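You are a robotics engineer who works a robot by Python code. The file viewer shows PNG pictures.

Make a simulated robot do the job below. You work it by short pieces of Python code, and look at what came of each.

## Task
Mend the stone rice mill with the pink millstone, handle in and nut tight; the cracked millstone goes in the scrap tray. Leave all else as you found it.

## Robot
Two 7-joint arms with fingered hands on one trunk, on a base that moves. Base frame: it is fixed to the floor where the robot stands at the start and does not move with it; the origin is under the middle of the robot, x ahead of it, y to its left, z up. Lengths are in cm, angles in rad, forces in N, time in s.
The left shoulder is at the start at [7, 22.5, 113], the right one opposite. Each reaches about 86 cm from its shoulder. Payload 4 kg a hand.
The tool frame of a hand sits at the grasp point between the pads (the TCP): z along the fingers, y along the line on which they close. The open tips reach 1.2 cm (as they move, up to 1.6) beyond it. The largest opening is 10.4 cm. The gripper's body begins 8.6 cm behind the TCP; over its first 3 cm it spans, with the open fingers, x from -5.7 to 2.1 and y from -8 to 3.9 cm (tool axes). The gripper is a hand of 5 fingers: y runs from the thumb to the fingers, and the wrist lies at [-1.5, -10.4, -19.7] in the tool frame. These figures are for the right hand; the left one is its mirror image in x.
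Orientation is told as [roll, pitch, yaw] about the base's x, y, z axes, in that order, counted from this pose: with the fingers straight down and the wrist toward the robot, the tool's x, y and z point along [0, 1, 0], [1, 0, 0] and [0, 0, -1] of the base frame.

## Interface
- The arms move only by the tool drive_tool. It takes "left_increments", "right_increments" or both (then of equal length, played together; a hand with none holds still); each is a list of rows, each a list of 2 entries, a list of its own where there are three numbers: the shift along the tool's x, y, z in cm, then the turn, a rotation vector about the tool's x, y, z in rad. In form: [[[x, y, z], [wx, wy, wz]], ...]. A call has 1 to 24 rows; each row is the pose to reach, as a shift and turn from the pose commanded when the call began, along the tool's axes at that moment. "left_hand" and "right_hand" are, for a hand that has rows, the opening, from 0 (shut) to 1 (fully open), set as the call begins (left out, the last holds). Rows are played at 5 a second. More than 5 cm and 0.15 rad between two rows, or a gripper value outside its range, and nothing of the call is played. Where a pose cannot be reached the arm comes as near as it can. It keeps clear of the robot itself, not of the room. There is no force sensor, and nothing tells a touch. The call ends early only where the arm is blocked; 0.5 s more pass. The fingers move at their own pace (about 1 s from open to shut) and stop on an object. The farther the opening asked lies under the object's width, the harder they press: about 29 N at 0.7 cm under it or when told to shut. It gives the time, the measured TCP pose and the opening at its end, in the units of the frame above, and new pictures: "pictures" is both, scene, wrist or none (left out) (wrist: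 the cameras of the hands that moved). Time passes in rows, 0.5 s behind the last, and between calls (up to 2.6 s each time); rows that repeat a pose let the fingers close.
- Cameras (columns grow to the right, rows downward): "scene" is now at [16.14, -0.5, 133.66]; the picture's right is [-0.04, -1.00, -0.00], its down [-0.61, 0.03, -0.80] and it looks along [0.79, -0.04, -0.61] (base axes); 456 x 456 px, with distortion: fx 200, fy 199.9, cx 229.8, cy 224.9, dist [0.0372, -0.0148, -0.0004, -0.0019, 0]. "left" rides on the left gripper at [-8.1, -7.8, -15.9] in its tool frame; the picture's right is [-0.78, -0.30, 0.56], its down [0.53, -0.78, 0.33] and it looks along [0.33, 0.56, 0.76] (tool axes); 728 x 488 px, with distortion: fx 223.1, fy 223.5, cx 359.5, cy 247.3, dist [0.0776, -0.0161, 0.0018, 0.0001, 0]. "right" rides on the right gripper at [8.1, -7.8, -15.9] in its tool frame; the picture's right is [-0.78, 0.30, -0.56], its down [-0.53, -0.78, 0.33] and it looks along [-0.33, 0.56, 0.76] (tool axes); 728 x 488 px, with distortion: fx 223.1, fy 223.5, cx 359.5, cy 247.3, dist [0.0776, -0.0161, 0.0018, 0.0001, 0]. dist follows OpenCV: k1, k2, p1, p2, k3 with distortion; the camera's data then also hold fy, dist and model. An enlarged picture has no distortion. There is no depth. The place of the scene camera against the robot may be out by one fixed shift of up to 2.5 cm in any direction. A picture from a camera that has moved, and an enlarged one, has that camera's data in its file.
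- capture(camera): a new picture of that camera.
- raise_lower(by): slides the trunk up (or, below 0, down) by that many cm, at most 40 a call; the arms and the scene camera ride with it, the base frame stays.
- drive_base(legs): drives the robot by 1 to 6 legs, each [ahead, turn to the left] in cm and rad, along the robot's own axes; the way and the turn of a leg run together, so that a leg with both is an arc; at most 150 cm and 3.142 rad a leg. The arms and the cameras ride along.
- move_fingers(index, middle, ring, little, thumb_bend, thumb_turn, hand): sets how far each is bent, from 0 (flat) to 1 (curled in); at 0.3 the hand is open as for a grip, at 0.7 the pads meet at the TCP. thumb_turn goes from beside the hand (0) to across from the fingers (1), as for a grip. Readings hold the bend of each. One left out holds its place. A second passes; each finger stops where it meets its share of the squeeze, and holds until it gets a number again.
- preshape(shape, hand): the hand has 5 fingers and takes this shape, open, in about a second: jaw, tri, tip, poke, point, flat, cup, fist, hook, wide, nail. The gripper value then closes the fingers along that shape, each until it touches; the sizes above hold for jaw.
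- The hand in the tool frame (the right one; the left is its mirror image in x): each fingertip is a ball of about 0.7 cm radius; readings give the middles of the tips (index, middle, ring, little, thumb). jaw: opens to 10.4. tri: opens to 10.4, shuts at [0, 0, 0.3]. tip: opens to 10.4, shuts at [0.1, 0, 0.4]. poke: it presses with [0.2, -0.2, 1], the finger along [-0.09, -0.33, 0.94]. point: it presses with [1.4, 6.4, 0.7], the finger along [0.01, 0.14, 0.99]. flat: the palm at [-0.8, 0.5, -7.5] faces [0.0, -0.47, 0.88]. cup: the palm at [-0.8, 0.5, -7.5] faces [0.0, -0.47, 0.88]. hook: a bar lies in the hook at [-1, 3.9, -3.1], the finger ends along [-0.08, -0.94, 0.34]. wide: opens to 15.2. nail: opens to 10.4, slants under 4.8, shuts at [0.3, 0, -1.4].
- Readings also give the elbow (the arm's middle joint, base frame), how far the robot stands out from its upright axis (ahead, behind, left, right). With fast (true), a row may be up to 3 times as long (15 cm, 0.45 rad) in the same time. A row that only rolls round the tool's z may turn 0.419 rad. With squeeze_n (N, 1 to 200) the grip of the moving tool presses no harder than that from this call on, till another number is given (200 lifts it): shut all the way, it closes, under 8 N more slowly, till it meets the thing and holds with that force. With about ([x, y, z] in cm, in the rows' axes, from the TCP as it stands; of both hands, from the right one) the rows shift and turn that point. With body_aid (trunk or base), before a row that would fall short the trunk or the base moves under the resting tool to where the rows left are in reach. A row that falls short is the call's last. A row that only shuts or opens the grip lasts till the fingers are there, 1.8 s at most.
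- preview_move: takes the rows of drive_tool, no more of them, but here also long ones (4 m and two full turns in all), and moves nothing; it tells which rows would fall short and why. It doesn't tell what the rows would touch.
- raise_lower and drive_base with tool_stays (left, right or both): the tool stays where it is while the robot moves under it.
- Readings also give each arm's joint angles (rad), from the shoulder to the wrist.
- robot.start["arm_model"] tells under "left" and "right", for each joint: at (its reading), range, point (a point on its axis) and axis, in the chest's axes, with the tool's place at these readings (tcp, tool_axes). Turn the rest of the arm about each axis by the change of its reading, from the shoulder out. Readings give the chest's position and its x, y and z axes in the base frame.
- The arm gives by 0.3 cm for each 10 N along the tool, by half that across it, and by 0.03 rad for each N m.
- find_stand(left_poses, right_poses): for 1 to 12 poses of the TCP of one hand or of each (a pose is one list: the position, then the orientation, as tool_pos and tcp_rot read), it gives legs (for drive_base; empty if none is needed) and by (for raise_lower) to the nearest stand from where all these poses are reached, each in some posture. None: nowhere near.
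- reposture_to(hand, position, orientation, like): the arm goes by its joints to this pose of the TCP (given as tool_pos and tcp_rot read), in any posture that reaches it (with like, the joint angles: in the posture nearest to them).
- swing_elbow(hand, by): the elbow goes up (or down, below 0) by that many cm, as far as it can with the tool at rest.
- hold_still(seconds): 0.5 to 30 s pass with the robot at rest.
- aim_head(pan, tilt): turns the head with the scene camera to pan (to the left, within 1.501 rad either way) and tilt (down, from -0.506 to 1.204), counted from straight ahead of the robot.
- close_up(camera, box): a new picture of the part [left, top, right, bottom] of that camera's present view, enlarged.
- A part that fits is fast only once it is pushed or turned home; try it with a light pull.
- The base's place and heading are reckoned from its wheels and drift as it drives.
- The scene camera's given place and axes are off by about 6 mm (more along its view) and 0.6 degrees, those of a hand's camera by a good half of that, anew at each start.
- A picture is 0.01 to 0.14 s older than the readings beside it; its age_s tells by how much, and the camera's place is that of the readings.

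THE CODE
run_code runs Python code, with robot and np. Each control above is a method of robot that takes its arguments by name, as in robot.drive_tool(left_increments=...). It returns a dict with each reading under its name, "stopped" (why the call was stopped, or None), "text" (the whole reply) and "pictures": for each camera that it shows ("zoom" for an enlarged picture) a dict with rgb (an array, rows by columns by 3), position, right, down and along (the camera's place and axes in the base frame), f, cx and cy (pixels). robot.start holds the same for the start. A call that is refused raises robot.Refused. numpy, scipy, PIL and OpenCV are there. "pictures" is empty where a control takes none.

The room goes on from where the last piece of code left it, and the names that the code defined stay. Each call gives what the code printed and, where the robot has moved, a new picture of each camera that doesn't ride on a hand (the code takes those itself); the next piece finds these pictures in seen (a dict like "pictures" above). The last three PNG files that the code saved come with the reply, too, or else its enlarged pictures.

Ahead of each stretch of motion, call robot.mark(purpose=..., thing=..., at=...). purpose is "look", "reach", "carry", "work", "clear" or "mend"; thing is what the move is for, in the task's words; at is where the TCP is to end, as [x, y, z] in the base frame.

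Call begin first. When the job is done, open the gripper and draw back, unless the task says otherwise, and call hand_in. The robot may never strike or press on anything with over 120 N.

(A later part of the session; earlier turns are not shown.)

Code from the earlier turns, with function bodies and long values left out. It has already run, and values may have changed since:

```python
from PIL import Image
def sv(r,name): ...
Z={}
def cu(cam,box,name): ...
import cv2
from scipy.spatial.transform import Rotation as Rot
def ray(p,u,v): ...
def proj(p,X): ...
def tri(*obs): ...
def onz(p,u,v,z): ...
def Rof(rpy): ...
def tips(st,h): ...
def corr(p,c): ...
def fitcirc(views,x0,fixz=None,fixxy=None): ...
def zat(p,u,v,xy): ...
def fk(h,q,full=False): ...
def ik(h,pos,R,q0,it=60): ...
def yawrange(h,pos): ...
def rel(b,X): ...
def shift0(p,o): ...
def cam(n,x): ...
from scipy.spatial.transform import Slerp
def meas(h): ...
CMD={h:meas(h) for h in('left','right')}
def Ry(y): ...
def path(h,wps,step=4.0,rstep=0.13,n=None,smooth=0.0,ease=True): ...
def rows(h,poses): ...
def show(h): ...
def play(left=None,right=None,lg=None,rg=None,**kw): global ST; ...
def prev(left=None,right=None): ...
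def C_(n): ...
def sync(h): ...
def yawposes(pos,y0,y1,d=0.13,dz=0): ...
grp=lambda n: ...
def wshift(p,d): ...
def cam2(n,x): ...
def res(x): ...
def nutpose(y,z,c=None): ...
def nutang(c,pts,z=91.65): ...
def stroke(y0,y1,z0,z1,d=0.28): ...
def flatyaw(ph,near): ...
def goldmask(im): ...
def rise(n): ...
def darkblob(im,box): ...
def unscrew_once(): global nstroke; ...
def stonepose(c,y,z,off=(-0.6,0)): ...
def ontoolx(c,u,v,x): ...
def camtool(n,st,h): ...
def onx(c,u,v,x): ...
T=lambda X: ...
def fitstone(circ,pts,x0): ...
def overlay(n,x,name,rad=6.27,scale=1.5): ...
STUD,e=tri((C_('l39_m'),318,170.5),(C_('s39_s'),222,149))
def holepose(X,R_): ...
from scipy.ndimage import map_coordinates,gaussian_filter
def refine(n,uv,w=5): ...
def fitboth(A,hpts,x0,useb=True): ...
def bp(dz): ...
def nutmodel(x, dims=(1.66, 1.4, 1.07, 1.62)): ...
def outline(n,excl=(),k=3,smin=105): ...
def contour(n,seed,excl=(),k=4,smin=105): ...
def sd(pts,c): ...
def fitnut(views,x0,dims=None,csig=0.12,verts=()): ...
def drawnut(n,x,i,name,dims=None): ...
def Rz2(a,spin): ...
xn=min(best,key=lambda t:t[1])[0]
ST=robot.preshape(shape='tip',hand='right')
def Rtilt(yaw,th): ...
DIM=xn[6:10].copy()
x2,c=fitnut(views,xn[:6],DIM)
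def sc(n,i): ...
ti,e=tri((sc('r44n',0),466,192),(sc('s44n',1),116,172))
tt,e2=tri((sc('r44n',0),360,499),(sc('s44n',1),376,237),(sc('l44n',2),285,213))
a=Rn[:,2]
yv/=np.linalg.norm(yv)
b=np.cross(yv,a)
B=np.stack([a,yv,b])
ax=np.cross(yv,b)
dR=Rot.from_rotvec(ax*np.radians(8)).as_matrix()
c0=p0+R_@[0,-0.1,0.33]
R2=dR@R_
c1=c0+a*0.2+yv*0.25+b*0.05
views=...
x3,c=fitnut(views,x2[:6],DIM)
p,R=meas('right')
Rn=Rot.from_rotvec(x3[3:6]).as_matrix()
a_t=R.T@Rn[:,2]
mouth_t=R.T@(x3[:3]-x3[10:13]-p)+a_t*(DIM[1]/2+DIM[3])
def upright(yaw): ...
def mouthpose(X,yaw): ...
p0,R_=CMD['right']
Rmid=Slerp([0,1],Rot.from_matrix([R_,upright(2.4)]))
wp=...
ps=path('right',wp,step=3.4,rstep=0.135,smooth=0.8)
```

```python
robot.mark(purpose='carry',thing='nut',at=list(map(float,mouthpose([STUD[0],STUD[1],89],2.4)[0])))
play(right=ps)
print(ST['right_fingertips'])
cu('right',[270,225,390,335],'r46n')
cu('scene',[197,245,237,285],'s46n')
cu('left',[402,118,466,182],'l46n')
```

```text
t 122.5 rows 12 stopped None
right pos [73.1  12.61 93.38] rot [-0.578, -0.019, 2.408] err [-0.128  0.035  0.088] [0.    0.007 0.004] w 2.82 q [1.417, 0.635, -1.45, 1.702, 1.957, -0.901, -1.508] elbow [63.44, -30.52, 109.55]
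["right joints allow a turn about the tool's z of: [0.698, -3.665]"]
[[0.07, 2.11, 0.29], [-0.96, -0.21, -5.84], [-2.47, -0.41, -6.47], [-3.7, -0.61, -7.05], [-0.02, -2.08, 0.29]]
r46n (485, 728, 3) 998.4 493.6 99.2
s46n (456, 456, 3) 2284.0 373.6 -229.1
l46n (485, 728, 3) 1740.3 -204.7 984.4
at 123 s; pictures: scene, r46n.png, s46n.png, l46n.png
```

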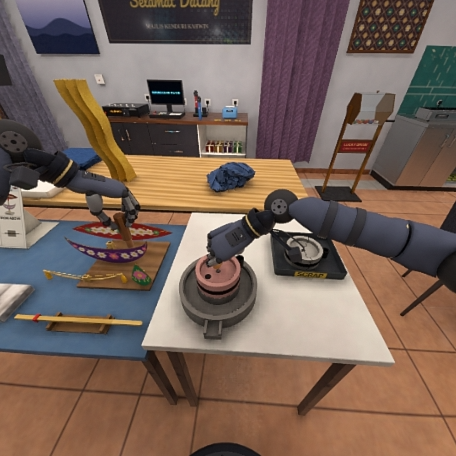

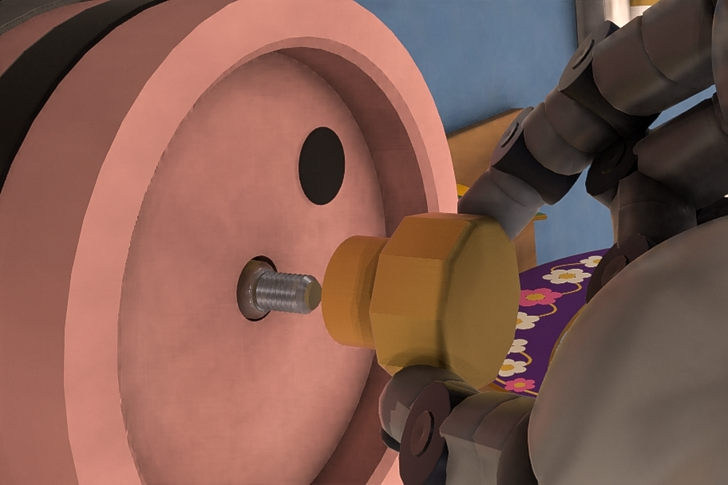

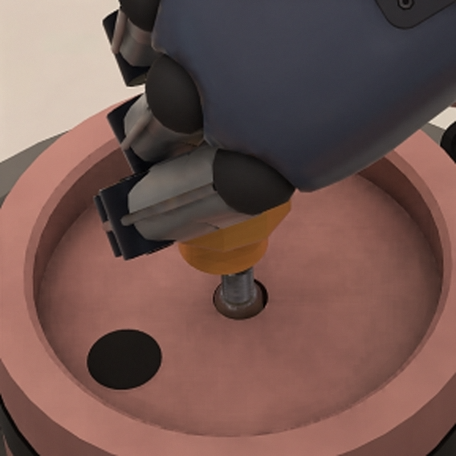

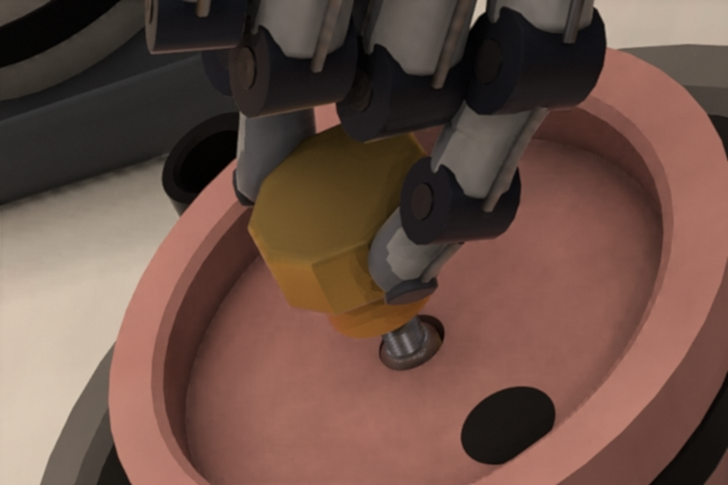

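```python
H0,e=tri((C_('r46n'),256,288),(C_('s46n'),241,299),(C_('l46n'),412,343));print('hole',H0,e)
B0,e=tri((C_('r46n'),262,290),(C_('s46n'),240,295),(C_('l46n'),406,343));print('stud base',B0,e)
def tie(n,u,v,X):
    o,d=ray(C_(n),u,v);w=X-o;s=w-d*(w@d);Z[n+'t']=dict(Z[n]);Z[n+'t']['position']=Z[n]['position']+s;return n+'t'
ns=[tie('r46n',256,288,H0),tie('s46n',241,299,H0),tie('l46n',412,343,H0)]
print('stud top',zat(C_(ns[0]),313,294,H0[:2]))
views={ns[0]:np.array(refine('r46n',[(323,290),(328,260),(342,241),(356,235),(378,237),(326,322),(340,343),(365,348),(392,230),(410,215),(440,213),(500,228),(514,250),(521,290),(517,325),(505,360),(492,384)],3)),
 ns[1]:np.array(refine('s46n',[(181,252),(192,266),(210,274),(230,275),(250,268),(263,256),(280,224),(290,210)],3)),
 ns[2]:np.array(refine('l46n',[(255,205),(272,170),(300,145),(325,130),(252,235),(270,272),(288,302),(310,310),(335,326),(350,335),(370,337),(395,328),(418,313)],3))}
p,R=meas('right');p3,R3=p0,R_
Rn0=R@R_.T@Rn
x4,c=fitnut(views,np.r_[p+R@(mouth_t-a_t*(DIM[1]/2+DIM[3])),Rot.from_matrix(Rn0).as_rotvec()],DIM,csig=0.04)
a4=Rot.from_rotvec(x4[3:6]).as_matrix()[:,2];M=x4[:3]+a4*(DIM[1]/2+DIM[3]);print(c,'head',x4[:3],'axis',a4,'mouth',M,'mouth-hole',M-H0,x4[10:])
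for i,n in enumerate(ns): Image.fromarray(drawnut(n,x4,i,'',DIM)).save(f'o{i}.png')
```

```text
hole [73.231 12.446 88.496] [0.05  0.025 0.03 ]
stud base [73.293 12.496 88.594] [0.057 0.004 0.055]
stud top [73.244 12.442 89.955]
4.034768750326769 head [73.192 12.768 92.941] axis [-0.01   0.021 -1.   ] mouth [73.169 12.814 90.718] mouth-hole [-0.062  0.369  2.221] [-0.004  0.005 -0.005  0.002 -0.     0.002  0.002 -0.005  0.004]
at 123 s; pictures: o0.png, o1.png, o2.png
```

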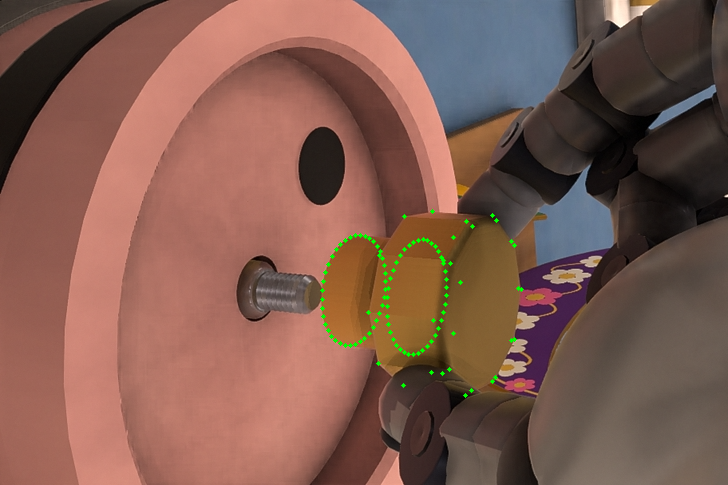

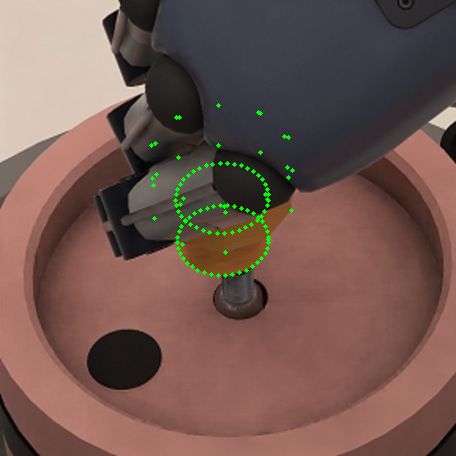

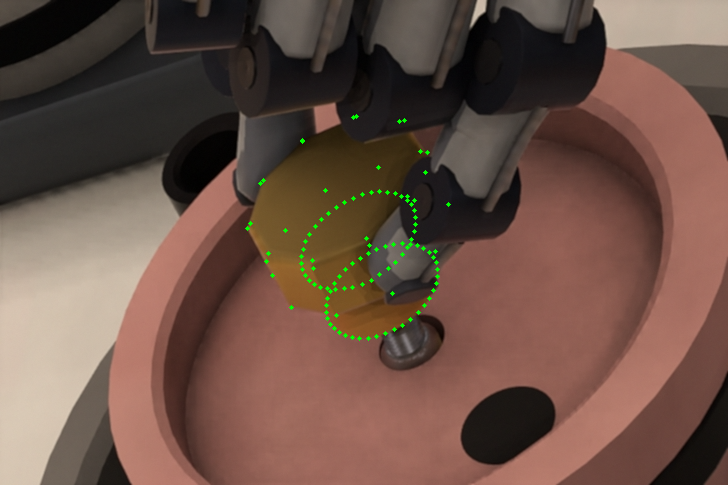

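```python
p0,R_=CMD['right']
play(right=[(p0+[0.09,-0.32,-0.25],R_),(p0+[0.09,-0.32,-0.6],R_)])
cu('right',[270,225,390,335],'r47n')
cu('scene',[197,245,237,285],'s47n')
cu('left',[402,118,466,182],'l47n')
```

```text
t 123.5 rows 2 stopped None
right pos [73.12 12.33 92.67] rot [-0.575, -0.019, 2.408] err [-0.198  0.075 -0.022] [-0.002  0.009  0.004] w 2.82 q [1.401, 0.642, -1.45, 1.703, 1.953, -0.897, -1.52] elbow [63.13, -30.73, 108.79]
["right joints allow a turn about the tool's z of: [0.698, -3.665]"]
r47n (485, 728, 3) 998.4 493.6 99.2
s47n (456, 456, 3) 2284.0 373.6 -229.1
l47n (485, 728, 3) 1740.3 -204.7 984.4
at 124 s; pictures: scene, r47n.png, s47n.png, l47n.png
```

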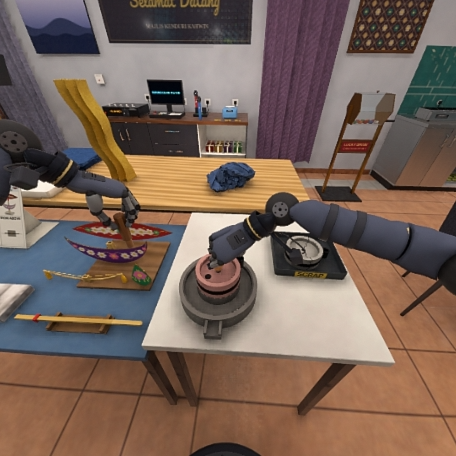

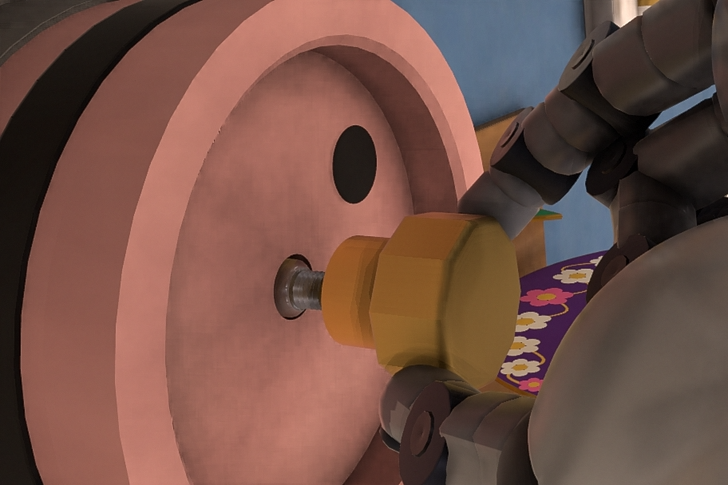

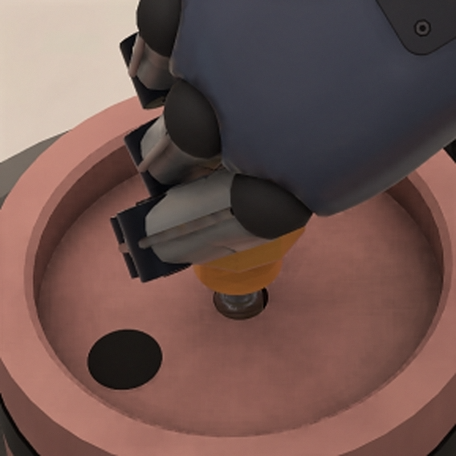

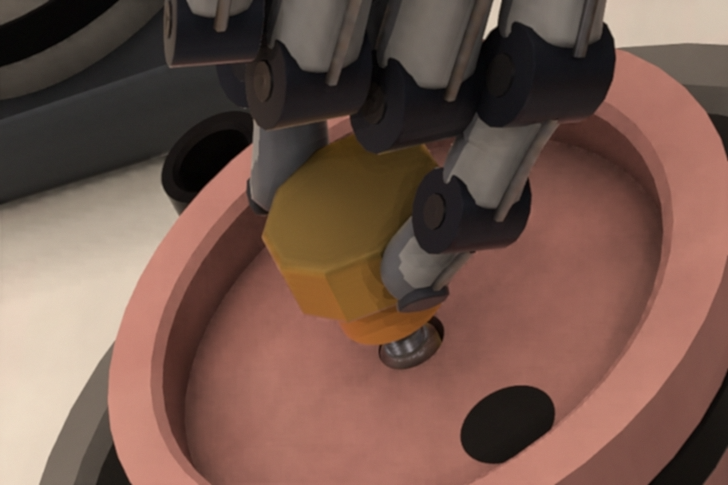

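```python
robot.mark(purpose='work',thing='nut',at=[73.2,12.4,91.5])
p0,R_=CMD['right']
play(right=[(p0+[0,0,-d],R_) for d in (0.3,0.6,0.9,1.15)])
print(ST['right_fingertips'])
cu('right',[270,225,390,335],'r48n')
cu('scene',[197,245,237,285],'s48n')
cu('left',[402,118,466,182],'l48n')
```

```text
t 124.7 rows 4 stopped None
right pos [73.29 12.32 91.96] rot [-0.582, -0.022, 2.407] err [-0.028  0.065  0.418] [0.005 0.006 0.003] w 2.82 q [1.379, 0.641, -1.45, 1.695, 1.943, -0.887, -1.536] elbow [63.41, -30.87, 108.5]
["right joints allow a turn about the tool's z of: [0.698, -3.665]"]
[[0.13, 2.11, 0.29], [-0.96, -0.21, -5.84], [-2.47, -0.41, -6.47], [-3.7, -0.61, -7.05], [-0.12, -2.0, 0.2]]
r48n (485, 728, 3) 998.4 493.6 99.2
s48n (456, 456, 3) 2284.0 373.6 -229.1
l48n (485, 728, 3) 1740.3 -204.7 984.4
at 125 s; pictures: scene, r48n.png, s48n.png, l48n.png
```

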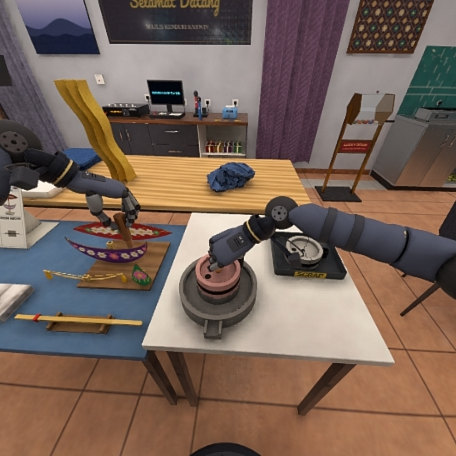

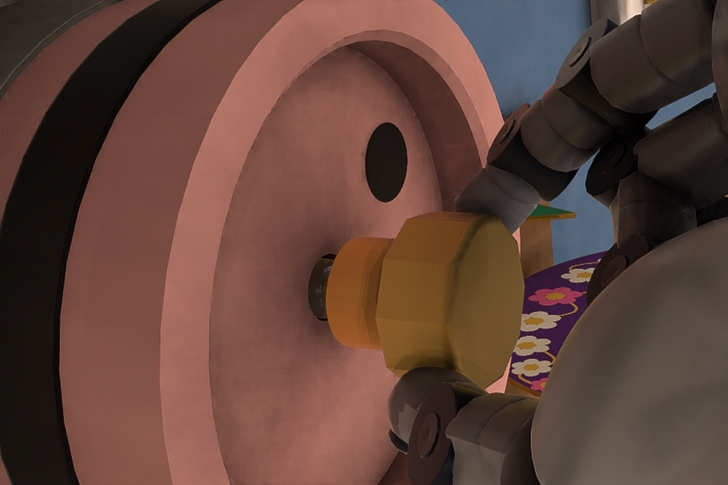

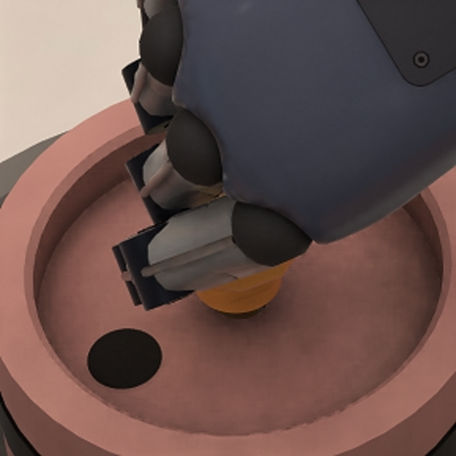

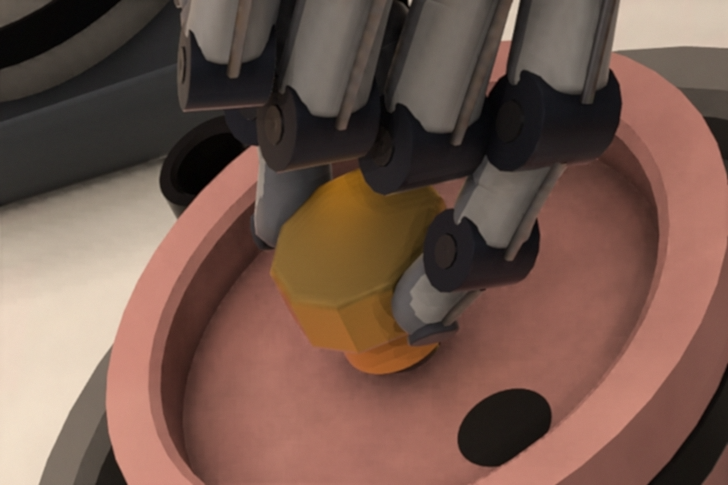

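```python
p0,R_=CMD['right']
head_t=mouth_t-a_t*(DIM[1]/2+DIM[3])
c0=p0+R_@head_t+[0,0,0.1]
def about(c,ang,dz=0):
    R2=Rot.from_euler('z',ang).as_matrix()@R_;return (c+[0,0,dz]-R2@head_t,R2)
angs=-np.cumsum([0.08]+[0.14]*11+[0.08])
ps=[about(c0,a_) for a_ in angs];prev(right=ps)
play(right=ps)
print(ST['right_fingertips'])
cu('right',[270,225,390,335],'r49n')
cu('scene',[197,245,237,285],'s49n')
cu('left',[402,118,466,182],'l49n')
```

```text
every row is in reach
right fingertips at the last pose, as now bent (base frame): [[74.9, 13.6, 91.2], [71.4, 14.1, 97.0], [71.9, 13.2, 98.3], [72.2, 12.5, 99.5], [71.8, 10.9, 91.4]]
t 127.7 rows 13 stopped None
right pos [73.12 12.45 91.92] rot [-0.583, -0.01, 0.714] err [-0.297  0.165  0.278] [-0.003  0.002  0.01 ] w 2.83 q [1.403, 0.234, -1.541, 1.883, 0.567, -1.74, 0.843] elbow [65.25, -17.4, 108.34]
["right joints allow a turn about the tool's z of: [1.571, -2.793]"]
[[0.13, 2.11, 0.29], [-0.96, -0.21, -5.84], [-2.47, -0.41, -6.47], [-3.7, -0.61, -7.05], [0.06, -1.99, 0.31]]
r49n (485, 728, 3) 998.4 493.6 99.2
s49n (456, 456, 3) 2284.0 373.6 -229.1
l49n (485, 728, 3) 1740.3 -204.7 984.4
at 128 s; pictures: scene, r49n.png, s49n.png, l49n.png
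```

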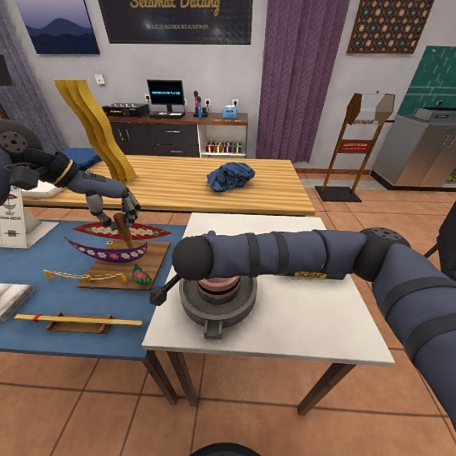

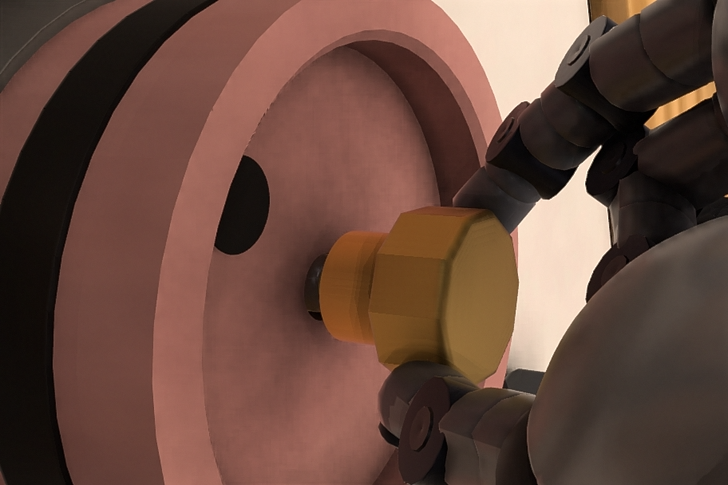

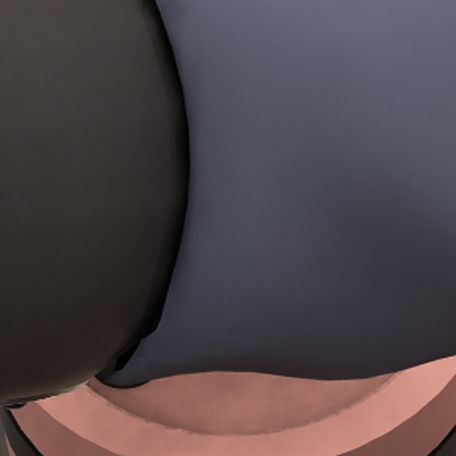

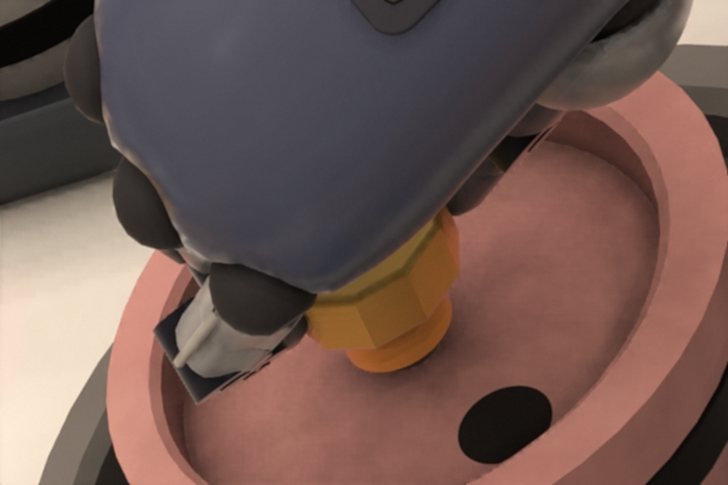

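```python
NUT=np.array([73.25,12.52,91.6])
YA,YB=3.22,3.22-np.radians(252)
p0,R_=CMD['right']
Rs=Slerp([0,1],Rot.from_matrix([R_,Ry(YA)]))
ps=[(p0+[0,0,0.15],R_)]+path('right',[(p0+[0,0,1.6],Rs(0.08).as_matrix()),(np.array([NUT[0],NUT[1],95.2]),Rs(0.4).as_matrix()),nutpose(YA,95.2)],step=1.6,rstep=0.3)
print(len(ps))
prev(right=ps+[nutpose(y,92) for y in np.linspace(YA,YB,9)])
```

```text
11
every row is in reach
right fingertips at the last pose, as now bent (base frame): [[74.0, 10.7, 91.6], [72.2, 12.4, 97.8], [70.6, 12.0, 98.4], [69.5, 11.7, 99.0], [72.4, 14.5, 91.6]]
at 128 s; pictures: scene
```

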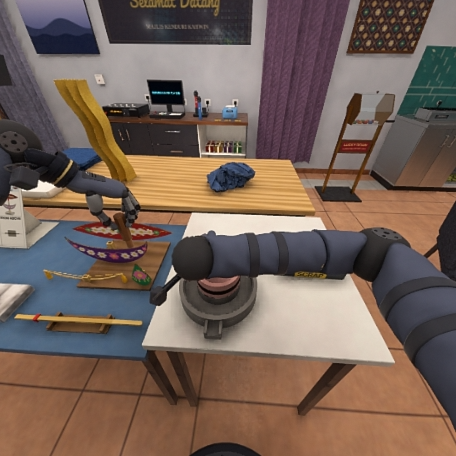

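```python
robot.mark(purpose='reach',thing='nut',at=[73.25,12.52,92])
play(right=[ps[0]]+ps,rg=0.55,fast=True,squeeze_n=200)
ST=robot.preshape(shape='jaw',hand='right');show('right')
cu('right',[270,225,390,335],'r50n')
cu('scene',[190,235,250,295],'s50n')
cu('left',[402,118,466,182],'l50n')
```

```text
t 130.6 rows 12 stopped None
right pos [73.09 12.64 95.15] rot [-0.003, -0.002, -3.061] err [-0.16  0.12 -0.05] [0.003 0.002 0.002] w 5.67 q [1.566, -0.002, -1.506, 0.78, 2.068, -1.988, -2.107] elbow [64.78, -9.96, 113.54]
["right joints allow a turn about the tool's z of: [5.236, -0.873]"]
right pos [73.11 12.67 95.12] rot [0.001, -0.002, -3.063] err [-0.14  0.15 -0.08] [-0.001  0.002  0.   ] w 9.38 q [1.566, -0.002, -1.506, 0.784, 2.066, -1.986, -2.101] elbow [64.78, -9.96, 113.54]
r50n (485, 728, 3) 998.4 493.6 99.2
s50n (456, 456, 3) 1522.7 302.0 -76.4
l50n (485, 728, 3) 1740.3 -204.7 984.4
at 133 s; pictures: scene, r50n.png, s50n.png, l50n.png
```

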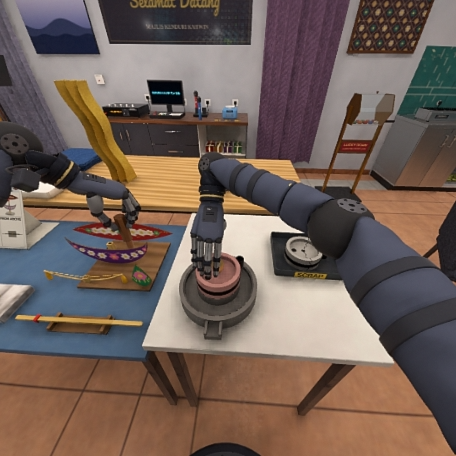

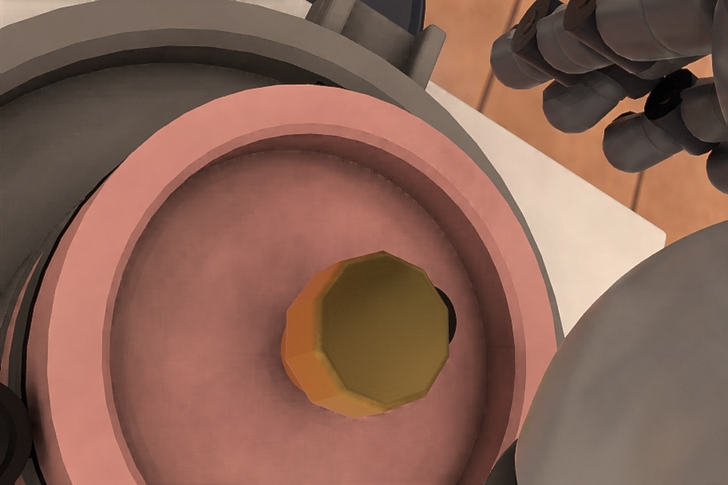

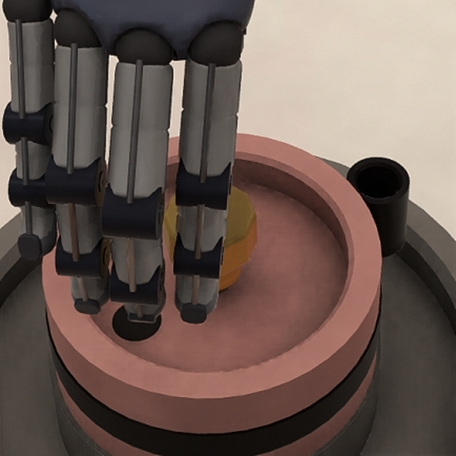

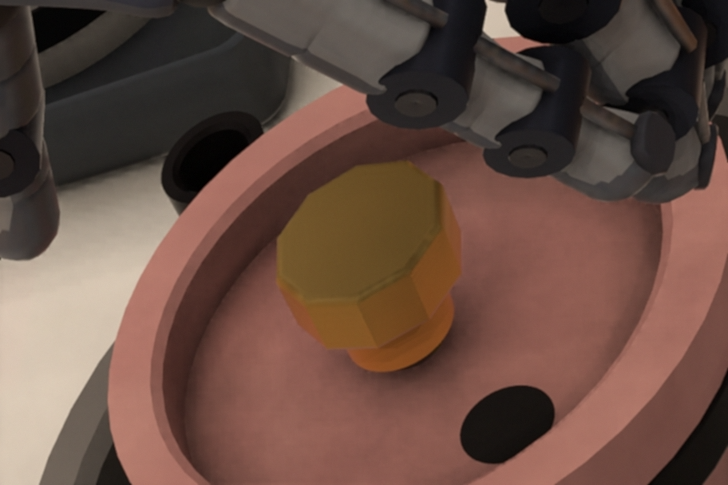

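```python
X,e=tri((C_('r50n'),385,329),(C_('l50n'),360,230));print(X,e)
m,a,ph=nutang(C_('r50n'),[(383,251),(423,270),(449,308),(448,356),(426,395),(386,407),(345,388),(321,350),(321,300),(346,261)],X[2]);print(m,a,ph,flatyaw(ph,YA))
print(onz(C_('l50n'),507,424,88.54),onz(C_('l46n'),508,425,88.54))
```

```text
[73.229 12.561 92.13 ] [0. 0.]
[73.164 12.586] [-148.767  173.112  135.907   98.006   61.768   26.609   -9.395  -42.288  -78.833 -115.667] -7.9616812460891015 3.3167943672102327
[70.969 14.835 88.54 ] [70.966 14.78  88.54 ]
at 133 s; pictures: none, as the robot has not moved
```

```python
NUT=np.array([73.22,12.55,91.6])
pm,_=meas('right');CMD['right']=((CMD['right'][0]+pm)/2,CMD['right'][1])
play(right=[nutpose(YA,z) for z in (94.6,93.6,92.6,91.9)],rg=0.48)
cu('right',[290,200,440,350],'r51a')
robot.mark(purpose='work',thing='nut',at=[73.2,12.55,91.4])
play(right=[CMD['right']],rg=0.0);print(ST['right_fingertips'])
cu('right',[290,200,440,350],'r51b')
play(right=stroke(YA,YB,91.9,91.7,d=0.33));print(ST['right_fingertips'])
cu('right',[290,200,440,350],'r51c')
cu('scene',[190,235,250,295],'s51')
```

```text
t 135.8 rows 4 stopped None
right pos [73.18 12.68 91.84] rot [0.001, -0.002, -3.063] err [-0.04  0.13 -0.06] [-0.001  0.002  0.   ] w 4.59 q [1.511, -0.002, -1.515, 0.778, 2.025, -1.95, -2.131] elbow [64.64, -9.93, 111.54]
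["right joints allow a turn about the tool's z of: [4.887, -0.873]"]
r51a (485, 728, 3) 732.6 346.3 154.5
t 137.1 rows 1 stopped None
right pos [73.06 12.64 91.9 ] rot [-0.001, -0.002, -3.063] err [-0.16  0.09  0.  ] [0.001 0.002 0.   ] w 2.65 q [1.511, 0.0, -1.515, 0.78, 2.025, -1.95, -2.129] elbow [64.64, -9.93, 111.54]
["right joints allow a turn about the tool's z of: [4.887, -0.873]"]
[[0.57, 2.13, 0.54], [-1.08, 1.89, 0.42], [-2.68, 1.43, 0.12], [-4.27, 1.77, -1.15], [0.02, -2.47, 0.25]]
r51b (485, 728, 3) 732.6 346.3 154.5
t 140.6 rows 15 stopped None
right pos [73.06 12.55 91.75] rot [0.002, 0.0, -1.173] err [-0.16  0.    0.05] [ 0.001 -0.002  0.005] w 2.03 q [1.686, -0.035, -1.789, 1.311, 1.454, -1.97, 2.663] elbow [64.37, -8.66, 117.05]
["right joints allow a turn about the tool's z of: [0.524, -5.236]"]
[[0.82, 1.96, 0.41], [-1.17, 1.8, 0.38], [-2.68, 1.43, 0.12], [-4.31, 1.57, -1.19], [-0.02, -1.91, 0.24]]
r51c (485, 728, 3) 732.6 346.3 154.5
s51 (456, 456, 3) 1522.7 302.0 -76.4
at 141 s; pictures: scene, r51b.png, r51c.png, s51.png
```

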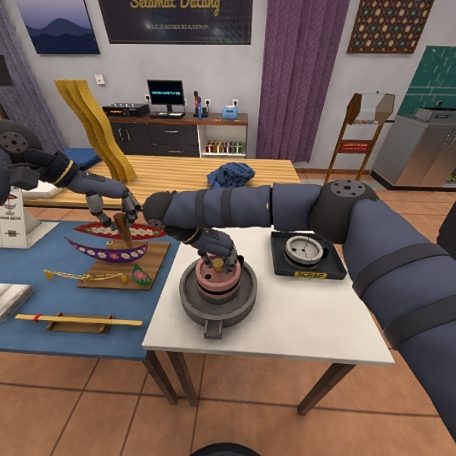

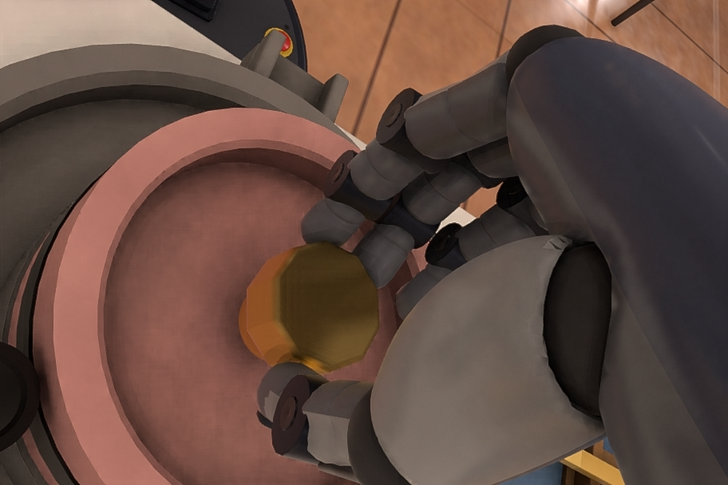

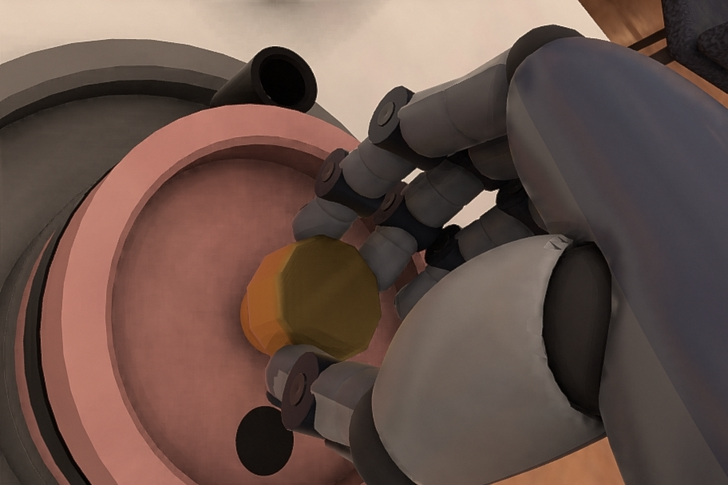

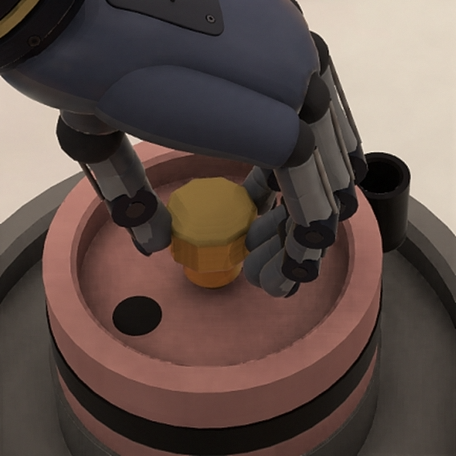

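```python
def nutheight(n):
    im=Z[n]['rgb'];f=darkblob(im,(450,370,570,480))
    hsv=cv2.cvtColor(im,cv2.COLOR_RGB2HSV).astype(float);g=gaussian_filter(im[...,1].astype(float)-im[...,2].astype(float),1.0)
    u=int(round(f[0]-122));col=g[340:400,u-6:u+7].mean(1);d=-np.gradient(col);k=np.argmax(d);w=d[k-2:k+3];v=340+(np.arange(k-2,k+3)*w).sum()/w.sum()
    print(n,'feed',f,'neck bottom',v,'rel',v-f[1]);return v-f[1]
nutheight('l50n')
def swingback(z):
    play(right=[nutpose(YB,z+0.1)]+stroke(YB,YA,z+0.1,z,d=0.38),rg=0.5)
    cu('left',[402,118,466,182],'l_t');return nutheight('l_t')
swingback(91.8)
cu('right',[290,200,440,350],'r52a')
```

```text
l50n feed [506.097 423.227] neck bottom 371.0204281519384 rel -52.20687000207988
t 144.3 rows 14 stopped None
right pos [73.33 12.5  91.64] rot [-0.002, -0.009, -3.059] err [ 0.11 -0.05 -0.16] [0.001 0.009 0.004] w 5.2 q [1.536, -0.002, -1.587, 0.771, 2.089, -1.929, -2.154] elbow [64.71, -9.65, 112.53]
["right joints allow a turn about the tool's z of: [5.236, -0.873]"]
l_t (485, 728, 3) 1740.3 -204.7 984.4
l_t feed [506.148 423.837] neck bottom 374.0966389431901 rel -49.74046261351856
r52a (485, 728, 3) 732.6 346.3 154.5
at 144 s; pictures: scene, l_t.png, r52a.png
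```

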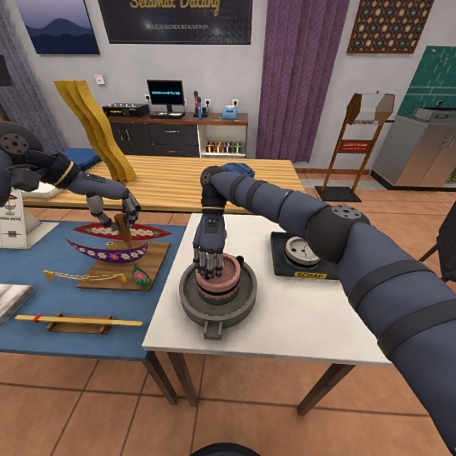

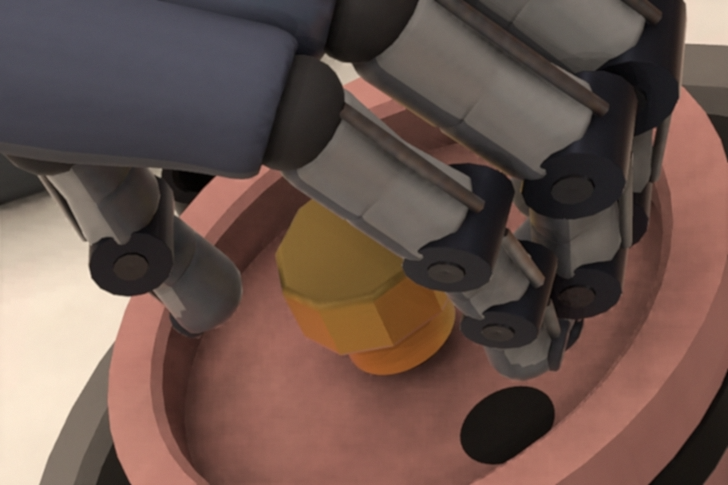

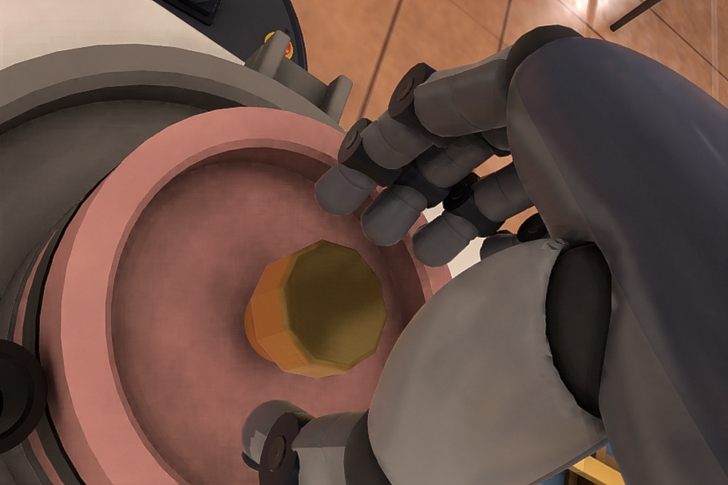

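```python
m,a,ph=nutang(C_('r52a'),[(322,239),(357,247),(380,277),(386,315),(374,352),(345,371),(312,362),(291,329),(286,287),(298,255)],92.0);print(m,ph,flatyaw(ph,YA))
z=91.8
for k in range(3):
    play(right=[nutpose(YA,z)]*2,rg=0.0);print(ST['right_fingertips'])
    play(right=stroke(YA,YB,z,z-0.15,d=0.34));print(ST['right_fingertips'])
    z-=0.09
    if abs(ST['right_fingertips'][4][0])>0.45 or ST['stopped']: print('thumb deflected');break
    swingback(z)
cu('right',[290,200,440,350],'r53a')
```

```text
[73.163 12.683] 1.1954456839784908 3.4766163821629528
t 146.0 rows 2 stopped None
right pos [73.26 12.49 91.65] rot [0.003, -0.008, -3.062] err [ 0.04 -0.06 -0.15] [-0.004  0.008  0.001] w 2.24 q [1.536, -0.003, -1.587, 0.77, 2.087, -1.929, -2.154] elbow [64.71, -9.65, 112.53]
["right joints allow a turn about the tool's z of: [5.236, -0.873]"]
[[0.62, 2.01, 0.44], [-1.25, 1.9, 0.34], [-2.71, 1.48, 0.12], [-4.34, 1.66, -1.21], [0.0, -2.02, 0.24]]
t 149.4 rows 14 stopped None
right pos [73.29 12.66 91.82] rot [-0.005, -0.008, -1.179] err [0.07 0.11 0.17] [-0.009  0.002 -0.001] w 2.09 q [1.691, -0.044, -1.792, 1.295, 1.464, -1.977, 2.66] elbow [64.28, -8.61, 116.48]
["right joints allow a turn about the tool's z of: [0.524, -5.236]"]
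[[0.69, 1.86, 0.39], [-1.0, 1.84, 0.36], [-2.65, 1.32, 0.18], [-4.34, 1.38, -1.21], [-0.02, -1.95, 0.16]]
t 152.9 rows 14 stopped None
right pos [73.02 12.56 91.79] rot [-0.004, -0.009, -3.056] err [-0.2   0.01  0.08] [0.003 0.009 0.007] w 5.18 q [1.569, -0.005, -1.63, 0.771, 2.145, -1.922, -2.161] elbow [64.64, -9.79, 112.6]
["right joints allow a turn about the tool's z of: [5.236, -0.873]"]
l_t (485, 728, 3) 1740.3 -204.7 984.4
l_t feed [504.666 425.316] neck bottom 378.0516629800913 rel -47.26418523419443
t 154.6 rows 2 stopped None
right pos [73.32 12.61 91.72] rot [0.001, -0.006, -3.062] err [0.1  0.06 0.01] [-0.001  0.006  0.001] w 2.66 q [1.571, -0.007, -1.632, 0.77, 2.143, -1.92, -2.159] elbow [64.38, -9.59, 112.77]
["right joints allow a turn about the tool's z of: [5.236, -0.873]"]
[[0.59, 2.11, 0.4], [-1.17, 1.9, 0.41], [-2.76, 1.58, -0.09], [-4.24, 1.73, -1.24], [-0.07, -2.15, 0.2]]
t 158.0 rows 14 stopped None
right pos [73.02 12.67 91.64] rot [-0.003, -0.005, -1.172] err [-0.2   0.12  0.08] [-0.006  0.001  0.006] w 2.23 q [1.696, -0.04, -1.791, 1.306, 1.47, -1.974, 2.66] elbow [64.42, -8.63, 116.49]
["right joints allow a turn about the tool's z of: [0.524, -5.236]"]
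[[0.59, 2.11, 0.4], [-1.19, 1.79, 0.34], [-2.76, 1.58, -0.09], [-4.35, 1.72, -1.18], [0.1, -1.9, 0.3]]
t 161.5 rows 14 stopped None
right pos [72.97 12.51 91.75] rot [-0.003, -0.008, -3.055] err [-0.25 -0.04  0.13] [0.002 0.008 0.008] w 5.2 q [1.546, -0.002, -1.581, 0.778, 2.098, -1.937, -2.15] elbow [64.46, -10.02, 111.87]
["right joints allow a turn about the tool's z of: [5.236, -0.873]"]
l_t (485, 728, 3) 1740.3 -204.7 984.4
l_t feed [505.818 424.731] neck bottom 379.9554182918522 rel -44.775422137618364
t 163.2 rows 2 stopped None
right pos [73.01 12.54 91.76] rot [0.0, -0.006, -3.058] err [-0.21 -0.01  0.14] [-0.     0.006  0.005] w 2.33 q [1.548, -0.002, -1.581, 0.78, 2.096, -1.936, -2.145] elbow [64.59, -9.76, 112.41]
["right joints allow a turn about the tool's z of: [5.236, -0.873]"]
[[0.62, 1.87, 0.41], [-1.11, 1.74, 0.39], [-2.63, 1.36, 0.04], [-4.17, 1.47, -1.27], [-0.03, -2.16, 0.36]]
t 166.6 rows 14 stopped None
right pos [73.12 12.63 91.62] rot [-0.003, -0.001, -1.169] err [-0.1   0.08  0.15] [-0.002  0.002  0.009] w 1.86 q [1.684, -0.035, -1.777, 1.307, 1.45, -1.983, 2.655] elbow [64.17, -8.72, 116.21]
["right joints allow a turn about the tool's z of: [0.524, -5.236]"]
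[[0.8, 1.94, 0.36], [-1.08, 1.62, 0.43], [-2.74, 1.1, 0.02], [-4.21, 1.3, -1.17], [0.0, -1.99, 0.29]]
t 170.0 rows 14 stopped None
right pos [73.06 12.48 91.4 ] rot [-0.002, -0.012, -3.057] err [-0.16 -0.07 -0.13] [0.001 0.012 0.006] w 5.21 q [1.557, -0.005, -1.6, 0.771, 2.119, -1.936, -2.152] elbow [64.67, -9.87, 111.84]
["right joints allow a turn about the tool's z of: [5.236, -0.873]"]
l_t (485, 728, 3) 1740.3 -204.7 984.4
l_t feed [505.294 425.358] neck bottom 381.19625449032606 rel -44.16201778117414
r53a (485, 728, 3) 732.6 346.3 154.5
at 170 s; pictures: scene, l_t.png, r53a.png
```

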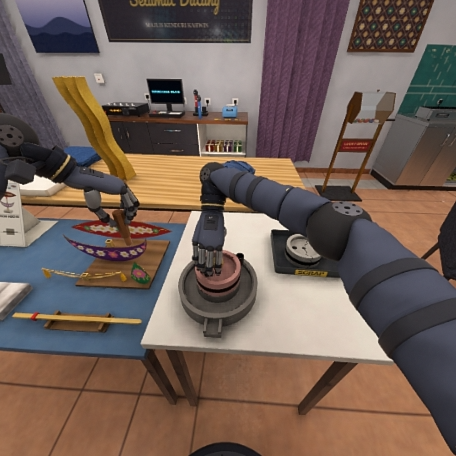

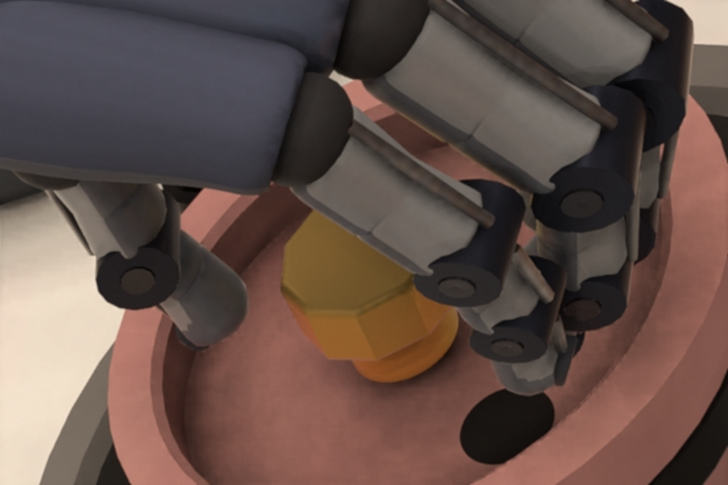

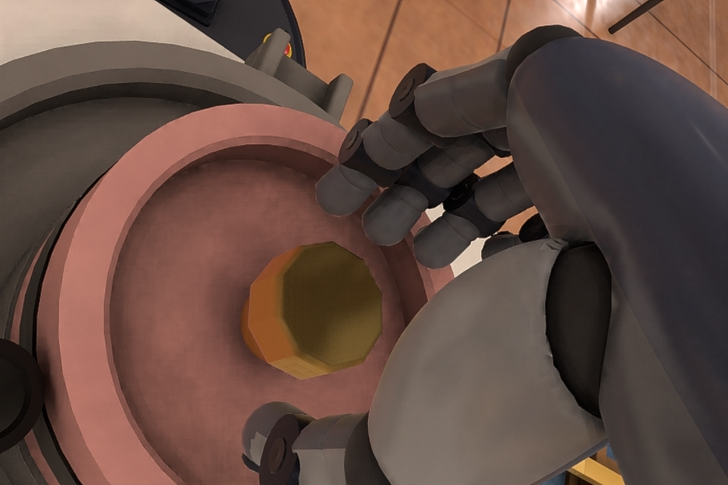

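```python
z=91.5
play(right=[nutpose(YA,z)]*2,rg=0.0);print(ST['right_fingertips'])
cu('right',[300,235,390,305],'r54a')
Ym=YA-2.5
play(right=stroke(YA,Ym,z,z-0.08,d=0.3));print(ST['right_fingertips'])
cu('right',[300,235,390,305],'r54b')
cu('left',[402,118,466,182],'l54')
```

```text
t 171.7 rows 2 stopped None
right pos [73.26 12.58 91.42] rot [0.003, -0.01, -3.058] err [ 0.04  0.03 -0.08] [-0.004  0.01   0.005] w 2.3 q [1.557, -0.01, -1.602, 0.759, 2.115, -1.939, -2.154] elbow [64.54, -9.49, 111.58]
["right joints allow a turn about the tool's z of: [5.236, -0.873]"]
[[0.59, 2.03, 0.44], [-1.07, 1.79, 0.42], [-2.67, 1.46, -0.01], [-4.32, 1.59, -1.16], [0.08, -2.12, 0.28]]
r54a (485, 728, 3) 1557.6 464.2 85.7
t 174.1 rows 10 stopped None
right pos [73.11 12.53 91.43] rot [0.003, 0.0, 0.721] err [-0.11 -0.02  0.01] [0.002 0.002 0.001] w 2.12 q [1.827, 0.466, -1.925, 1.899, 1.11, -0.913, 1.145] elbow [64.37, -25.19, 119.73]
["right joints allow a turn about the tool's z of: [2.443, -3.316]"]
[[0.59, 2.03, 0.44], [-1.07, 1.79, 0.42], [-2.66, 1.3, -0.03], [-4.35, 1.54, -1.17], [0.08, -2.0, 0.2]]
r54b (485, 728, 3) 1557.6 464.2 85.7
l54 (485, 728, 3) 1740.3 -204.7 984.4
at 174 s; pictures: scene, r54a.png, r54b.png, l54.png
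```

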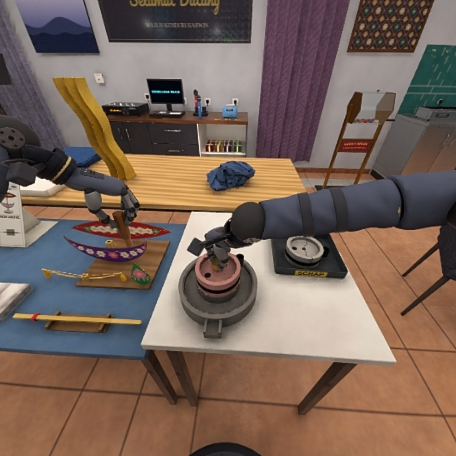

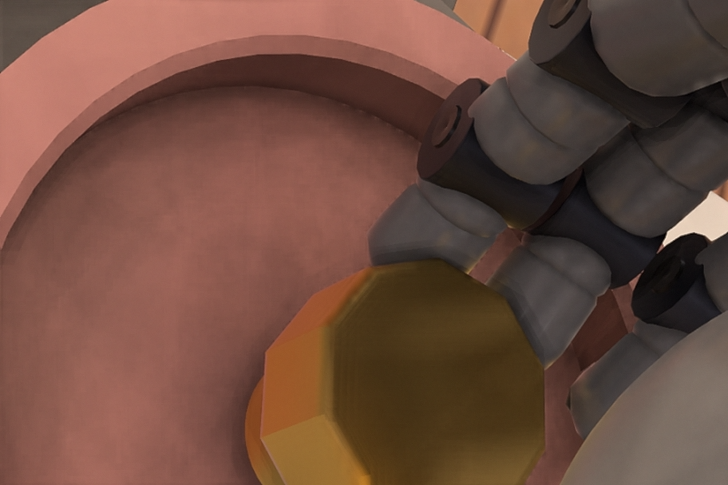

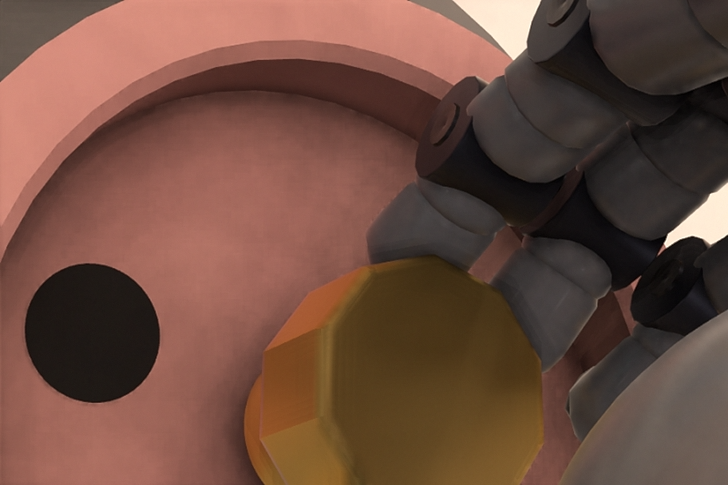

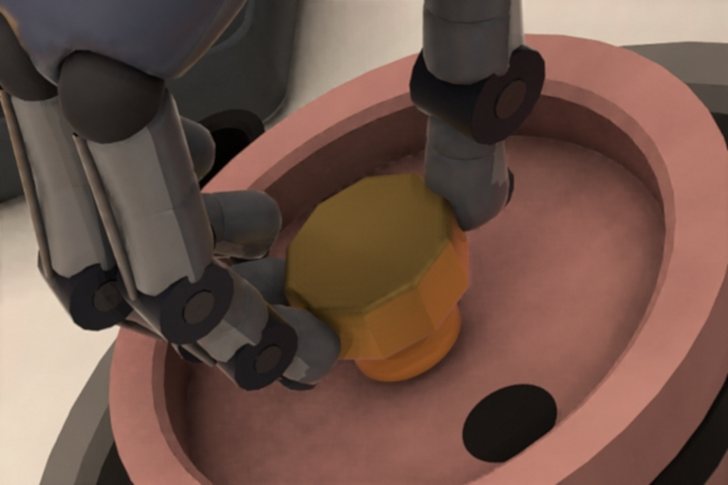

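```python
play(right=stroke(Ym,YB,z-0.08,z-0.13,d=0.26));print(ST['right_fingertips'])
cu('right',[300,235,390,305],'r54c')
cu('scene',[190,235,250,295],'s54')
```

```text
t 176.3 rows 9 stopped None
right pos [73.2  12.48 91.38] rot [-0.002, -0.005, -1.179] err [-0.02 -0.07  0.01] [-0.005 -0.    -0.001] w 2.13 q [1.695, -0.042, -1.805, 1.302, 1.473, -1.962, 2.665] elbow [64.4, -8.49, 116.42]
["right joints allow a turn about the tool's z of: [0.524, -5.236]"]
[[0.59, 2.03, 0.44], [-1.07, 1.79, 0.42], [-2.66, 1.3, -0.03], [-4.35, 1.54, -1.17], [0.08, -2.0, 0.2]]
r54c (485, 728, 3) 1557.6 464.2 85.7
s54 (456, 456, 3) 1522.7 302.0 -76.4
at 176 s; pictures: scene, r54c.png, s54.png
```

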